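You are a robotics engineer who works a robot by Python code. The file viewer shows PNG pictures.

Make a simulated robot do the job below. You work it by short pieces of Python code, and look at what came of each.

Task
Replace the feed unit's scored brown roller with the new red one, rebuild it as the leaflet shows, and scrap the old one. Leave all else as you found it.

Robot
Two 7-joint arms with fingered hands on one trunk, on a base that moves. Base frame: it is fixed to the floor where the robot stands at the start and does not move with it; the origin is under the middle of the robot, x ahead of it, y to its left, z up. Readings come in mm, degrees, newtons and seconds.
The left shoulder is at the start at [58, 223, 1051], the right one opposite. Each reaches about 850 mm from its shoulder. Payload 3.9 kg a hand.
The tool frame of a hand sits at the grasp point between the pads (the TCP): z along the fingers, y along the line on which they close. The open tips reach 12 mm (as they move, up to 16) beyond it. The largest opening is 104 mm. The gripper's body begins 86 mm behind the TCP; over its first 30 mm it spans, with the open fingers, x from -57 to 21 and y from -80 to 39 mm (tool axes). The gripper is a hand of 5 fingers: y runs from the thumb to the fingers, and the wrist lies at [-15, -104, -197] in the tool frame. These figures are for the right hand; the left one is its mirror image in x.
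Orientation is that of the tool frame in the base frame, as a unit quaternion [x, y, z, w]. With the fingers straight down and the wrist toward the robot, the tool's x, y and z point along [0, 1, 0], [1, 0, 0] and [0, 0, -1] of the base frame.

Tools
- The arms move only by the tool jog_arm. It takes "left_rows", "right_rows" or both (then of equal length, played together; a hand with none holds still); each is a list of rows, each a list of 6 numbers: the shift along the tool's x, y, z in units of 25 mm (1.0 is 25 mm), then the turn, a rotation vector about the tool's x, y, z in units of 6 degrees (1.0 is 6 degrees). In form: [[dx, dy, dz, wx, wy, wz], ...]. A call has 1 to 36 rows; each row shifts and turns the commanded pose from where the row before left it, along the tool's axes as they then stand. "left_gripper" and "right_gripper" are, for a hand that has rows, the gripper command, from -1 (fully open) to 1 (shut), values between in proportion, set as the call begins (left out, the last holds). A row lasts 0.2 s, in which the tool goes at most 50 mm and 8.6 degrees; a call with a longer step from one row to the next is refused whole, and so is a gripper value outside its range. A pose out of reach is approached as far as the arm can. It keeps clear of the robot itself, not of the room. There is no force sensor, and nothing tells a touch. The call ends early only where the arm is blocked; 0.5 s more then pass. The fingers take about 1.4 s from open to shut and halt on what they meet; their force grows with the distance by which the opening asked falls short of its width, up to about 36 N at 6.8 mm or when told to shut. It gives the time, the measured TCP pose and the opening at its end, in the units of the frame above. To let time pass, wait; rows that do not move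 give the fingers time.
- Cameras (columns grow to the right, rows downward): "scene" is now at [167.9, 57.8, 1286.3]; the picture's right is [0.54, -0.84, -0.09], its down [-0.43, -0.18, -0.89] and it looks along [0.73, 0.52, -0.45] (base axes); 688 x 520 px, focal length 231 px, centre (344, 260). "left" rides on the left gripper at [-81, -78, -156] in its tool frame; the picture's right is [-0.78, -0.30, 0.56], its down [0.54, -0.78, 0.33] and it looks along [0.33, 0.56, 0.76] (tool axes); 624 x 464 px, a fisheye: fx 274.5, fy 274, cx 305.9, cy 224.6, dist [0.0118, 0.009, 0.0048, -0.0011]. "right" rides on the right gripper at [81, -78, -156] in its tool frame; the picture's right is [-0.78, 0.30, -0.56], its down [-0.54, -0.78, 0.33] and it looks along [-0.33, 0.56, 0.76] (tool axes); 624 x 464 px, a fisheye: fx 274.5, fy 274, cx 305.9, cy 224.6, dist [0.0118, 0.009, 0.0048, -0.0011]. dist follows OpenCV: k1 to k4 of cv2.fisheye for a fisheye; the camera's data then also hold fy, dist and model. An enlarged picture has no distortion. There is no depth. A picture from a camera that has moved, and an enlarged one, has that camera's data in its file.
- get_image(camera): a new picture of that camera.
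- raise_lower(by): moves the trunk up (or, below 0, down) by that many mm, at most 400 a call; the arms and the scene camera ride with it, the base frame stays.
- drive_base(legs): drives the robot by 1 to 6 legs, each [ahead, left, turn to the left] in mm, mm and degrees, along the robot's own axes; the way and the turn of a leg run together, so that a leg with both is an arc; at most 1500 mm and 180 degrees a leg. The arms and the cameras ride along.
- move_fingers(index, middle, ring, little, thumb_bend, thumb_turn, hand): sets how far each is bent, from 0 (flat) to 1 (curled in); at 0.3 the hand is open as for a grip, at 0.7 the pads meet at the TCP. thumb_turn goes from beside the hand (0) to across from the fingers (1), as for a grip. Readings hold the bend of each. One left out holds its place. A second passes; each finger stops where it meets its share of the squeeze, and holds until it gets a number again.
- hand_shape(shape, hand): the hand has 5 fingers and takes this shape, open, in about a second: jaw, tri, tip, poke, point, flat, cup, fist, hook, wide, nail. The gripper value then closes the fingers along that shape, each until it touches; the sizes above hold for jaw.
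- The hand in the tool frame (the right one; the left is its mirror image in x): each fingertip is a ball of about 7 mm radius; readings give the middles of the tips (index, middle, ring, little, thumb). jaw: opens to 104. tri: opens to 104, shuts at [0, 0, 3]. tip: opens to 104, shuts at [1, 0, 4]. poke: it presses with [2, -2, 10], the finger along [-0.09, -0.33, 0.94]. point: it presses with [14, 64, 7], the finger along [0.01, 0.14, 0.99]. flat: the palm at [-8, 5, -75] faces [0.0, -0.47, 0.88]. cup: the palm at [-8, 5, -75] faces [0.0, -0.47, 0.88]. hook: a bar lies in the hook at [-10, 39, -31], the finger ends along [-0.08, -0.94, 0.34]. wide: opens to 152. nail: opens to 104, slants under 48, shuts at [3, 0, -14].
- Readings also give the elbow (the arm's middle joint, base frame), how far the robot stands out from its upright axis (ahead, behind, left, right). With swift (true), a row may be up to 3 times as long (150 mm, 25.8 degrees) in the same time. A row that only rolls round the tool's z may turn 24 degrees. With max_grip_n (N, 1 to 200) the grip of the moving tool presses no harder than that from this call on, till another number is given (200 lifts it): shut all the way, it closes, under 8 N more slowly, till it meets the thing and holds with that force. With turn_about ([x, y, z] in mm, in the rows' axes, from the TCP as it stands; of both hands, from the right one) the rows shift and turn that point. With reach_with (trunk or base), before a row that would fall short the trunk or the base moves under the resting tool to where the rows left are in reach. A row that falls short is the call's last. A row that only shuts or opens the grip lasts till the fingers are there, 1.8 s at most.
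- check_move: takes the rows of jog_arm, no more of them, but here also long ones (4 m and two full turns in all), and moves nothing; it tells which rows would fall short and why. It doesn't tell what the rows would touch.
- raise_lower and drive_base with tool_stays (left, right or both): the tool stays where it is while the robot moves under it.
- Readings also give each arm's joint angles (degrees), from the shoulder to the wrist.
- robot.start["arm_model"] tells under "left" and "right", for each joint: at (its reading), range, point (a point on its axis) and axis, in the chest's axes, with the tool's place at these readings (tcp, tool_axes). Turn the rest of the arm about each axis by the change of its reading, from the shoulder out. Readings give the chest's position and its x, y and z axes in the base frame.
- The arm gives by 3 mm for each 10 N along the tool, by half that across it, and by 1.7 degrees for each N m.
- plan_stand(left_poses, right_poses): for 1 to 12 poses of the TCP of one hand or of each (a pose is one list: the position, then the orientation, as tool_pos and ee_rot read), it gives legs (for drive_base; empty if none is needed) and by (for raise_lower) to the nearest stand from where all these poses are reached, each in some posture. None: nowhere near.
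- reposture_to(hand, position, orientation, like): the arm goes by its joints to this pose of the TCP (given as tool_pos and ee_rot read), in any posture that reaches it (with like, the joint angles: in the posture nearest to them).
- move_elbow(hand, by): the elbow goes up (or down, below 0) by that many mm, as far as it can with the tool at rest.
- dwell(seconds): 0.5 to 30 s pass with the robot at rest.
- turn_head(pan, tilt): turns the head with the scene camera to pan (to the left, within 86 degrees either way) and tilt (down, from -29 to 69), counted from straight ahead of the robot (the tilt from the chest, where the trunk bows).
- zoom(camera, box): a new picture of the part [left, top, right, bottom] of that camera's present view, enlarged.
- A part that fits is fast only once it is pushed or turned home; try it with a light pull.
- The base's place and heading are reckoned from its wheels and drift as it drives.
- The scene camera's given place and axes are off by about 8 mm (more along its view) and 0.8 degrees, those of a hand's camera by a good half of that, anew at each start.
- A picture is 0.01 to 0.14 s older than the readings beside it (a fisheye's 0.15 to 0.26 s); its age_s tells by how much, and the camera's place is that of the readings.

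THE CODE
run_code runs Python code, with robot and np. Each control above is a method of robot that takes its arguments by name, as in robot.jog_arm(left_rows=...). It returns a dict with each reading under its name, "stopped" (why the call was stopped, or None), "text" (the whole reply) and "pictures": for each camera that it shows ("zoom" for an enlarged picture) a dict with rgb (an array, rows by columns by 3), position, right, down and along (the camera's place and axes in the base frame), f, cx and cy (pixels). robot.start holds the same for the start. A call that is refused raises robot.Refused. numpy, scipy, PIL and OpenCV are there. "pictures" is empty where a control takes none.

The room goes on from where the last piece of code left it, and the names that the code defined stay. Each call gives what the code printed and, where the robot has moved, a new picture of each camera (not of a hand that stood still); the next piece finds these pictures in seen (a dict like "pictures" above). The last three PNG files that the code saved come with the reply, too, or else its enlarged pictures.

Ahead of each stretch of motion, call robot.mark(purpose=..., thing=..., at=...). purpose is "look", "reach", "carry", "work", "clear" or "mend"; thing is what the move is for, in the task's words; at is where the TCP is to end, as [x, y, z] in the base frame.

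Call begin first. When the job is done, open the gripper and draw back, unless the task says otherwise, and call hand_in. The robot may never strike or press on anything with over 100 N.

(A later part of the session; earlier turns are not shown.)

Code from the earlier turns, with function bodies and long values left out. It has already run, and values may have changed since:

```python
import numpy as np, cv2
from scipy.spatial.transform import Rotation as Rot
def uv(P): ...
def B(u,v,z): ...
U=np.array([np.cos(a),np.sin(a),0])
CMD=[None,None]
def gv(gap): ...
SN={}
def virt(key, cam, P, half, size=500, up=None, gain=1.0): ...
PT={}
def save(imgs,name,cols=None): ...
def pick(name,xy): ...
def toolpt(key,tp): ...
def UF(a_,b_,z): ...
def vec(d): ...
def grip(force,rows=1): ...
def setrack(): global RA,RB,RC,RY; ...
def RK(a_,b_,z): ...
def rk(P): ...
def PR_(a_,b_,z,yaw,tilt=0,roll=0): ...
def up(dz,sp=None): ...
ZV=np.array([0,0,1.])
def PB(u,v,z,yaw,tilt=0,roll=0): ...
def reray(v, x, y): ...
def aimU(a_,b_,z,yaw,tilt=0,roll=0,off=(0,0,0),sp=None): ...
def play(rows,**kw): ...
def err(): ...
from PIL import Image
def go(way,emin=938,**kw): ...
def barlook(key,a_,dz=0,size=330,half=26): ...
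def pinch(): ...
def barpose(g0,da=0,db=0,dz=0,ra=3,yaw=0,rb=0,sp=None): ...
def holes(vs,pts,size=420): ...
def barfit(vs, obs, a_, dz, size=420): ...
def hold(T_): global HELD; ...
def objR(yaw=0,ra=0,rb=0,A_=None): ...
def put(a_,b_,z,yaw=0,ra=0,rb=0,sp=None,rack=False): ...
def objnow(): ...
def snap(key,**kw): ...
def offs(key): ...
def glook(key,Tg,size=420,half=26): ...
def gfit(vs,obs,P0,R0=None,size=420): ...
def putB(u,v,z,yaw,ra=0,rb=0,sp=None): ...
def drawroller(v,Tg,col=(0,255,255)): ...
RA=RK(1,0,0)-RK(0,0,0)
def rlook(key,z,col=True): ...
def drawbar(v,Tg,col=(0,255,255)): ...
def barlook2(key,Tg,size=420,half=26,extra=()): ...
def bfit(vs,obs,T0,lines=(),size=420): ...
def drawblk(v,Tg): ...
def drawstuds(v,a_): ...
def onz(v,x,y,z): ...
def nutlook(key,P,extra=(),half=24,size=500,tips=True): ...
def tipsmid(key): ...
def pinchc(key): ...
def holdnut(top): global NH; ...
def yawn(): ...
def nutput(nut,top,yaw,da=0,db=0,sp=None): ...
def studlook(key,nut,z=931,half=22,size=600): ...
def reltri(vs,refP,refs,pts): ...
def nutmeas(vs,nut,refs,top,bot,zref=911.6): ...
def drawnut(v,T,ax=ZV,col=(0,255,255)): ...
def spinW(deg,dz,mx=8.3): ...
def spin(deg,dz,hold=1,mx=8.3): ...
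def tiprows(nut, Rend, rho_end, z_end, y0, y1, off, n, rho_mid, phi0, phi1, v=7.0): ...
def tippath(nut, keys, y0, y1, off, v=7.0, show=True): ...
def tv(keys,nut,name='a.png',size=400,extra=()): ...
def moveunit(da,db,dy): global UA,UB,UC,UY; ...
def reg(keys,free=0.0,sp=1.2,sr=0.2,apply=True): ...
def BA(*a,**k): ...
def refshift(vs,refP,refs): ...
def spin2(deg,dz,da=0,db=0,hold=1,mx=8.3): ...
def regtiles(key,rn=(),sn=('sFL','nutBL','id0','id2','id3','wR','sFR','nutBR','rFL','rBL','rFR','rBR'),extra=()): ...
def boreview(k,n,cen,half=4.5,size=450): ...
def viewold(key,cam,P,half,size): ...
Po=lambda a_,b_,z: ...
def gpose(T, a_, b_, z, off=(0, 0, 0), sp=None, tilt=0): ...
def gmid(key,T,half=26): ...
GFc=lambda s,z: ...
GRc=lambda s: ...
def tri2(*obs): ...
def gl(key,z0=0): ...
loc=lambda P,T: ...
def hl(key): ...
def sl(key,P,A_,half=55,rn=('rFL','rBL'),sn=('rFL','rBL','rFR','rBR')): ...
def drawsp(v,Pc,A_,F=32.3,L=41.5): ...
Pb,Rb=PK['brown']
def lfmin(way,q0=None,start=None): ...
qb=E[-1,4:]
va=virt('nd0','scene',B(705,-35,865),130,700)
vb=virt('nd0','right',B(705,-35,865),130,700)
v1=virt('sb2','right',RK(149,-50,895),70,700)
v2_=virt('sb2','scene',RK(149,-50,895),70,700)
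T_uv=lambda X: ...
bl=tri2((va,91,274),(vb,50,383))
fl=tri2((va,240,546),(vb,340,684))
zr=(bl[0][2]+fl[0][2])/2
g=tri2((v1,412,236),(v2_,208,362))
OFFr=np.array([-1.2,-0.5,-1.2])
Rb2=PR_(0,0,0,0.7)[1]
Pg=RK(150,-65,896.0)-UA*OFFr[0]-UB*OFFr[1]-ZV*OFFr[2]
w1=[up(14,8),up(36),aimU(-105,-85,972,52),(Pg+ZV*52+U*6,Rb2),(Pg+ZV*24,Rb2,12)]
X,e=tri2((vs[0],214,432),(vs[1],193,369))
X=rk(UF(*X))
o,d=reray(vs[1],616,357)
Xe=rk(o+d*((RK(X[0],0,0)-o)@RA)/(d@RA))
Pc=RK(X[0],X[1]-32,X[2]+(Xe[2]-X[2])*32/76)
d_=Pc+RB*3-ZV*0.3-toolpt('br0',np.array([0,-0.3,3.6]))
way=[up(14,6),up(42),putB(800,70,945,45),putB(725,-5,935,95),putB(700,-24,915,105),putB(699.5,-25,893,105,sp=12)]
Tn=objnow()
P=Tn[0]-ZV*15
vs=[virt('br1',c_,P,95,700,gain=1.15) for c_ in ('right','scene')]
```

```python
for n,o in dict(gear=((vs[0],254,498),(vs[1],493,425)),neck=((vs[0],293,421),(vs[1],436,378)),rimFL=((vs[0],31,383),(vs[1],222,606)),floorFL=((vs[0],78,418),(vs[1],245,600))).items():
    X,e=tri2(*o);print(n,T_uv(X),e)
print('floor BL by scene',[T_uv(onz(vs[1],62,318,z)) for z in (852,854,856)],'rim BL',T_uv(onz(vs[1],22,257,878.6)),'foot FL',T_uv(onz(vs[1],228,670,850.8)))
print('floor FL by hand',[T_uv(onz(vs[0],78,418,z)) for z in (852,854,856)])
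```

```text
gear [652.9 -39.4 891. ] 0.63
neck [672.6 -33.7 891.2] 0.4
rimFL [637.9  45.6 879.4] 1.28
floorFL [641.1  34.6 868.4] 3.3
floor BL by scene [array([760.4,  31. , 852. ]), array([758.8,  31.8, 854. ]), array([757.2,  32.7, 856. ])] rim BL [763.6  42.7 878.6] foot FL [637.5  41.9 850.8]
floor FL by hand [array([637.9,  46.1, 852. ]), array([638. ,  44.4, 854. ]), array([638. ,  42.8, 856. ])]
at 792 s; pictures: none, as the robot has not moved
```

```python
go([(CMD[0]+U*1.5-ZV*12,CMD[1],8),(CMD[0]+U*1.5-ZV*22.8,CMD[1],5)],step=8,hold=1)
snap('br2',rbox=None,sbox=None,rP=[P,P+Tn[1][:,1]*50],sP=[P]);vs=[virt('br2',c_,P,80,600,gain=1.15) for c_ in ('right','scene')];save(vs,'a.png')
```

```text
elbow low [ 506. -280.  978.] leaflet 235.0 end q [117. 138. -88. 127. 121. -92. -62.] ikerr 0.0
t 793.3 uvz [703.3 -26.  871.9] gap 18.3 q [118. 139. -89. 126. 121. -93. -63.] elbow [ 506. -274.  978.]
 bend [0.63, 0.62, 1.0, 1.0, 0.63, 1.0] tips [[7.8, 16.4, 4.5], [-8.2, 16.9, 4.0], [-24.7, -3.0, -66.2], [-36.8, -5.2, -71.4], [-0.8, -16.9, 3.5]]
 err uvz [0.36, -1.48, -3.96] rot(u,v,z) [0.36, 0.21, 0.28]
br2 rest pose [703.  -24.8 873.5] minus aim [0.02, -0.25, -2.35] [0.36, 0.3, 0.06]
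at 793 s; pictures: scene, right, a.png
```

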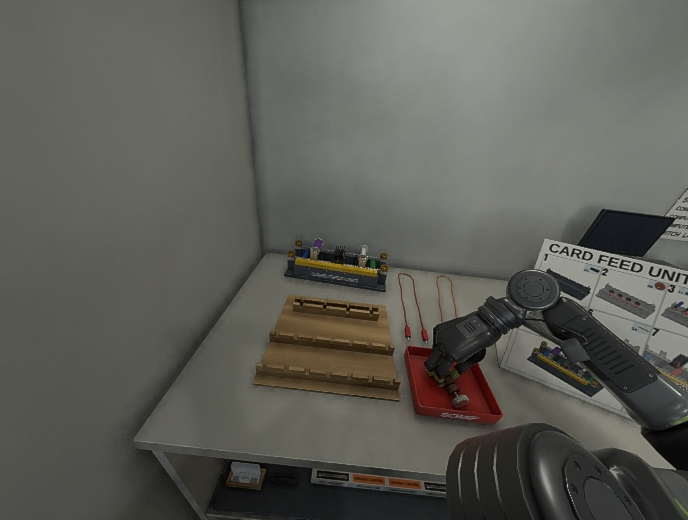

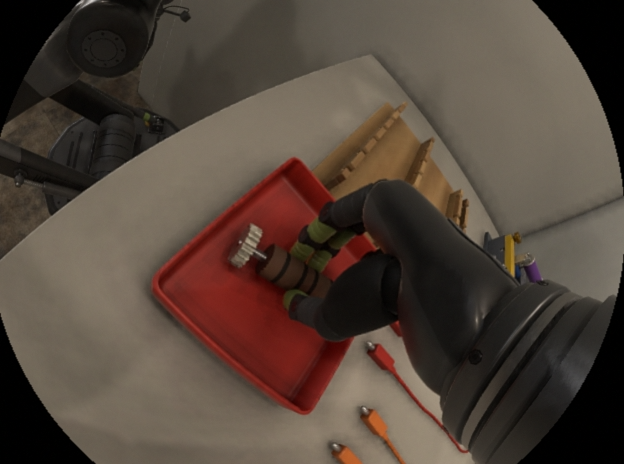

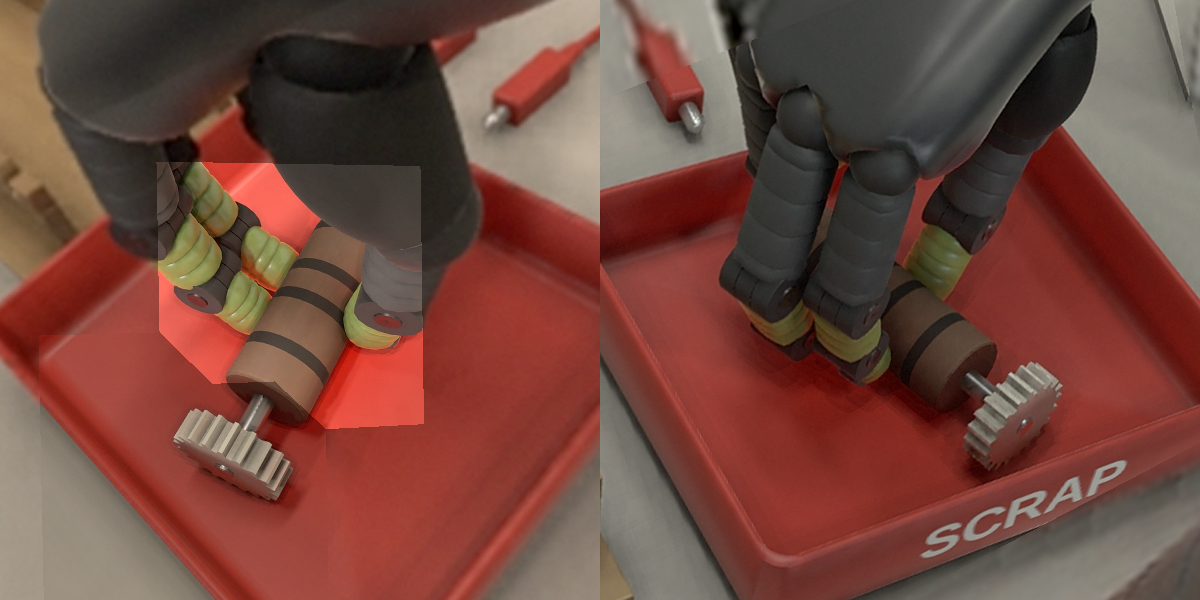

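```python
way=[up(18,8),up(60),PB(715,-15,1000,103)]
robot.mark(purpose='clear',thing='scored brown roller',at=[float(x) for x in way[-1][0]])
play([[0]*6]*4,right_gripper=gv(44))
go(way,g=-1,hold=1)
LMf=('nutFL','nutBL','nutFR','nutBR','wL','wR','id0','id1','id2','id3')
snap('fin0',rbox=None,sbox=(270,215,400,311),rP=[B(700,-25,865)],sP=[B(700,-25,865),B(660,-40,865),B(745,0,865)]+[PT[n] for n in LMf])
save([virt('fin0','scene',UF(0,0,905),185,(1400,650),gain=1.25)],'a.png')
save([virt('fin0',c_,B(700,-28,865),110,600,gain=1.15) for c_ in ('right','scene')],'b.png')
```

```text
elbow low [ 509. -279.  977.] leaflet 209.0 end q [ 113.  126.  -64.  120.  134. -102.  -44.] ikerr 0.0
t 797.2 uvz [714.7 -17.3 996.7] gap 98.3 q [ 111.  127.  -64.  119.  135. -102.  -47.] elbow [ 565. -268. 1020.]
 bend [0.3, 0.3, 0.95, 0.96, 0.34, 0.97] tips [[9.3, 58.8, 3.3], [-9.3, 58.6, 4.0], [-24.9, -7.3, -56.2], [-36.0, -8.6, -62.2], [0.2, -60.0, 0.8]]
 err uvz [-0.31, -2.29, -3.3] rot(u,v,z) [0.48, 0.31, 0.45]
fin0 rest pose [716.1 -17.  996.7] minus aim [1.11, -2.04, -3.34] [0.55, 0.43, 0.22]
at 797 s; pictures: scene, right, a.png, b.png
```

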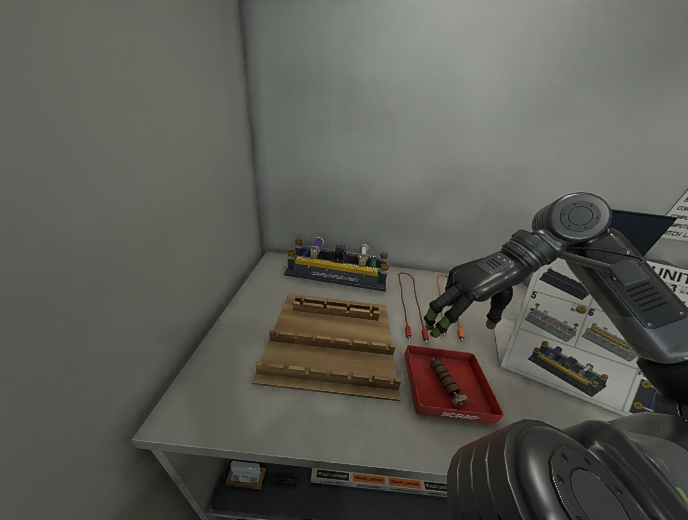

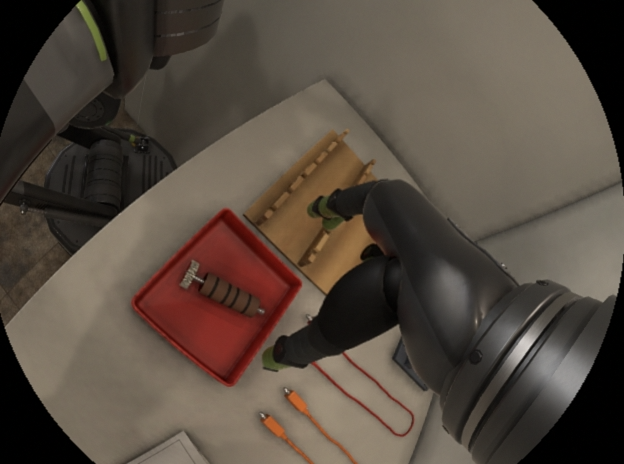

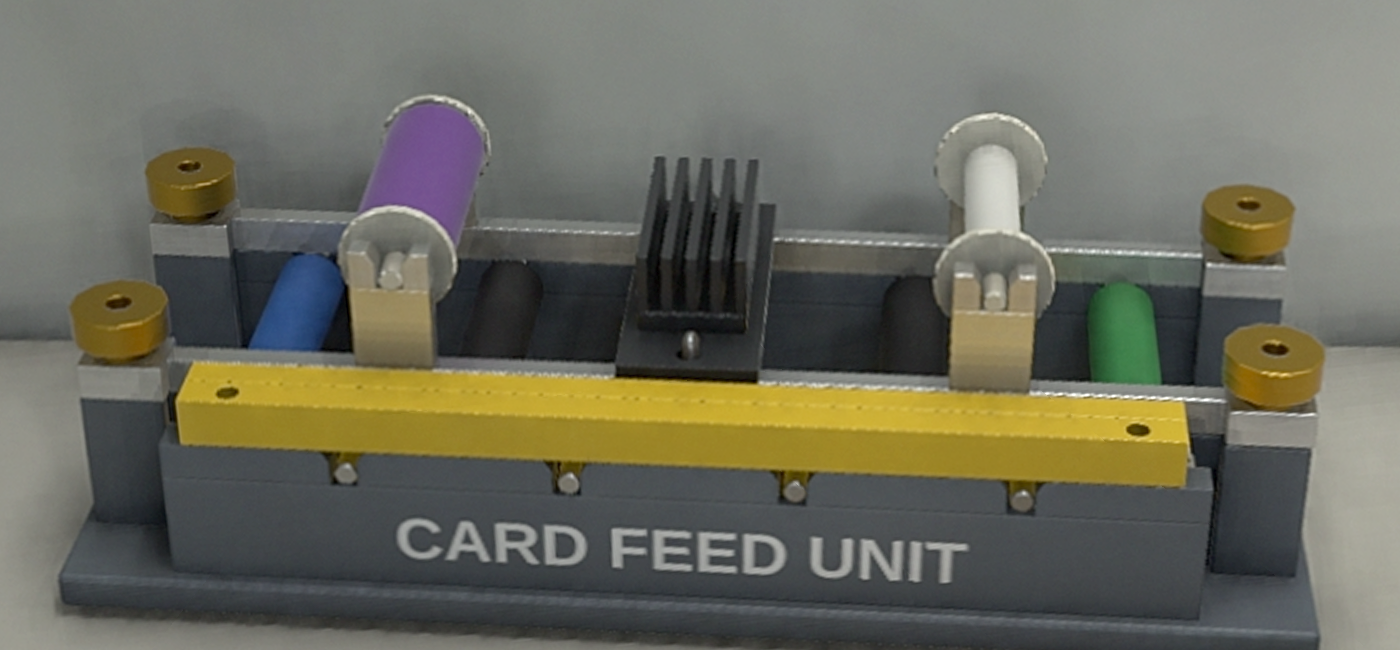

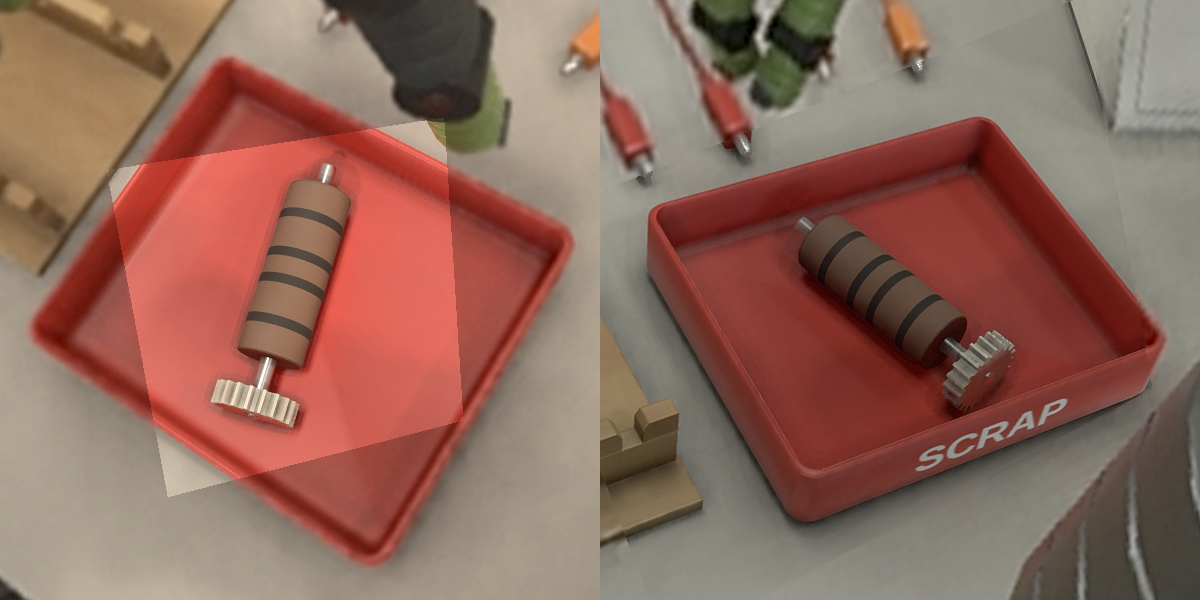

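```python
a_=virt('p2','scene',Po(0,0,905),185,(1300,560),gain=1.25);b_=virt('fin0','scene',UF(0,0,905),185,(1300,560),gain=1.25)
save([a_,b_],'a.png',1)
f0=SN['p1']['scene']['full']['rgb'];f1=SN['fin0']['scene']['full']['rgb']
save([f0,f1],'b.png',2)
z=robot.zoom(camera='scene',box=[500,300,688,440])['pictures']['zoom'];Image.fromarray((255*(z['rgb']/255.)**0.75).astype(np.uint8)).save('c.png')
```

```text
at 797 s; pictures: a.png, b.png, c.png
```

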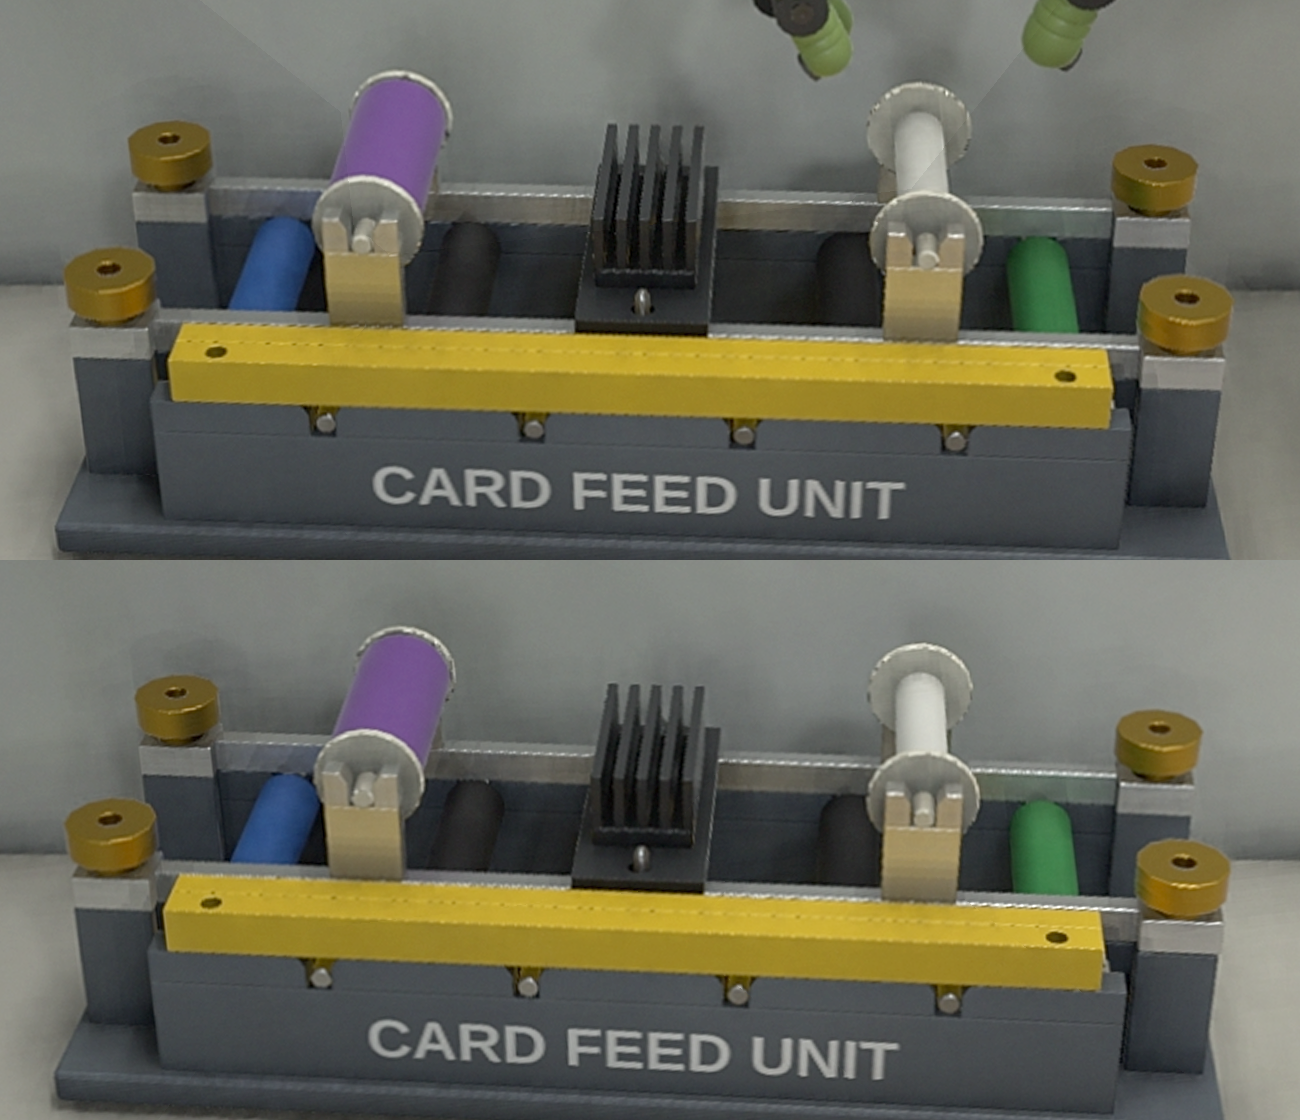

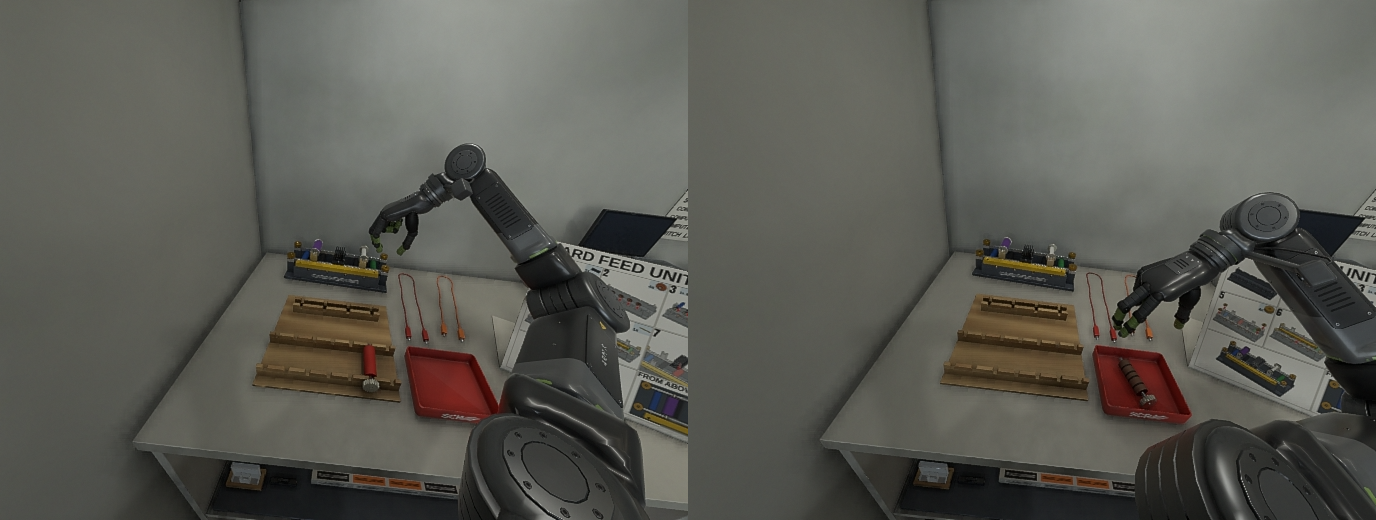

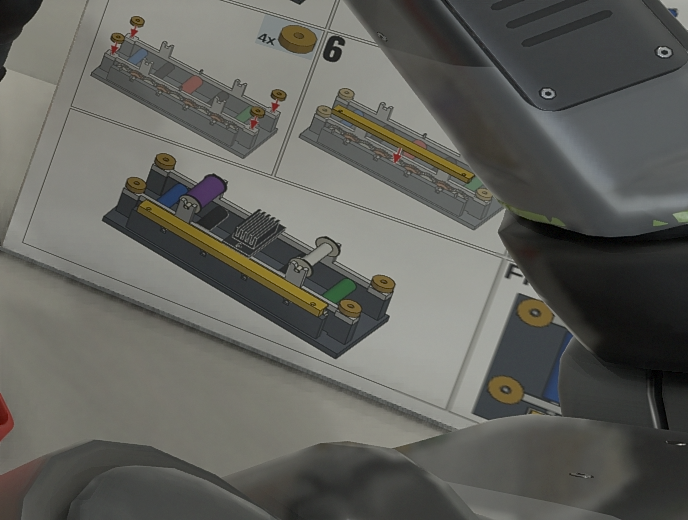

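Request:
hand_in()

```text
Handed in.
```

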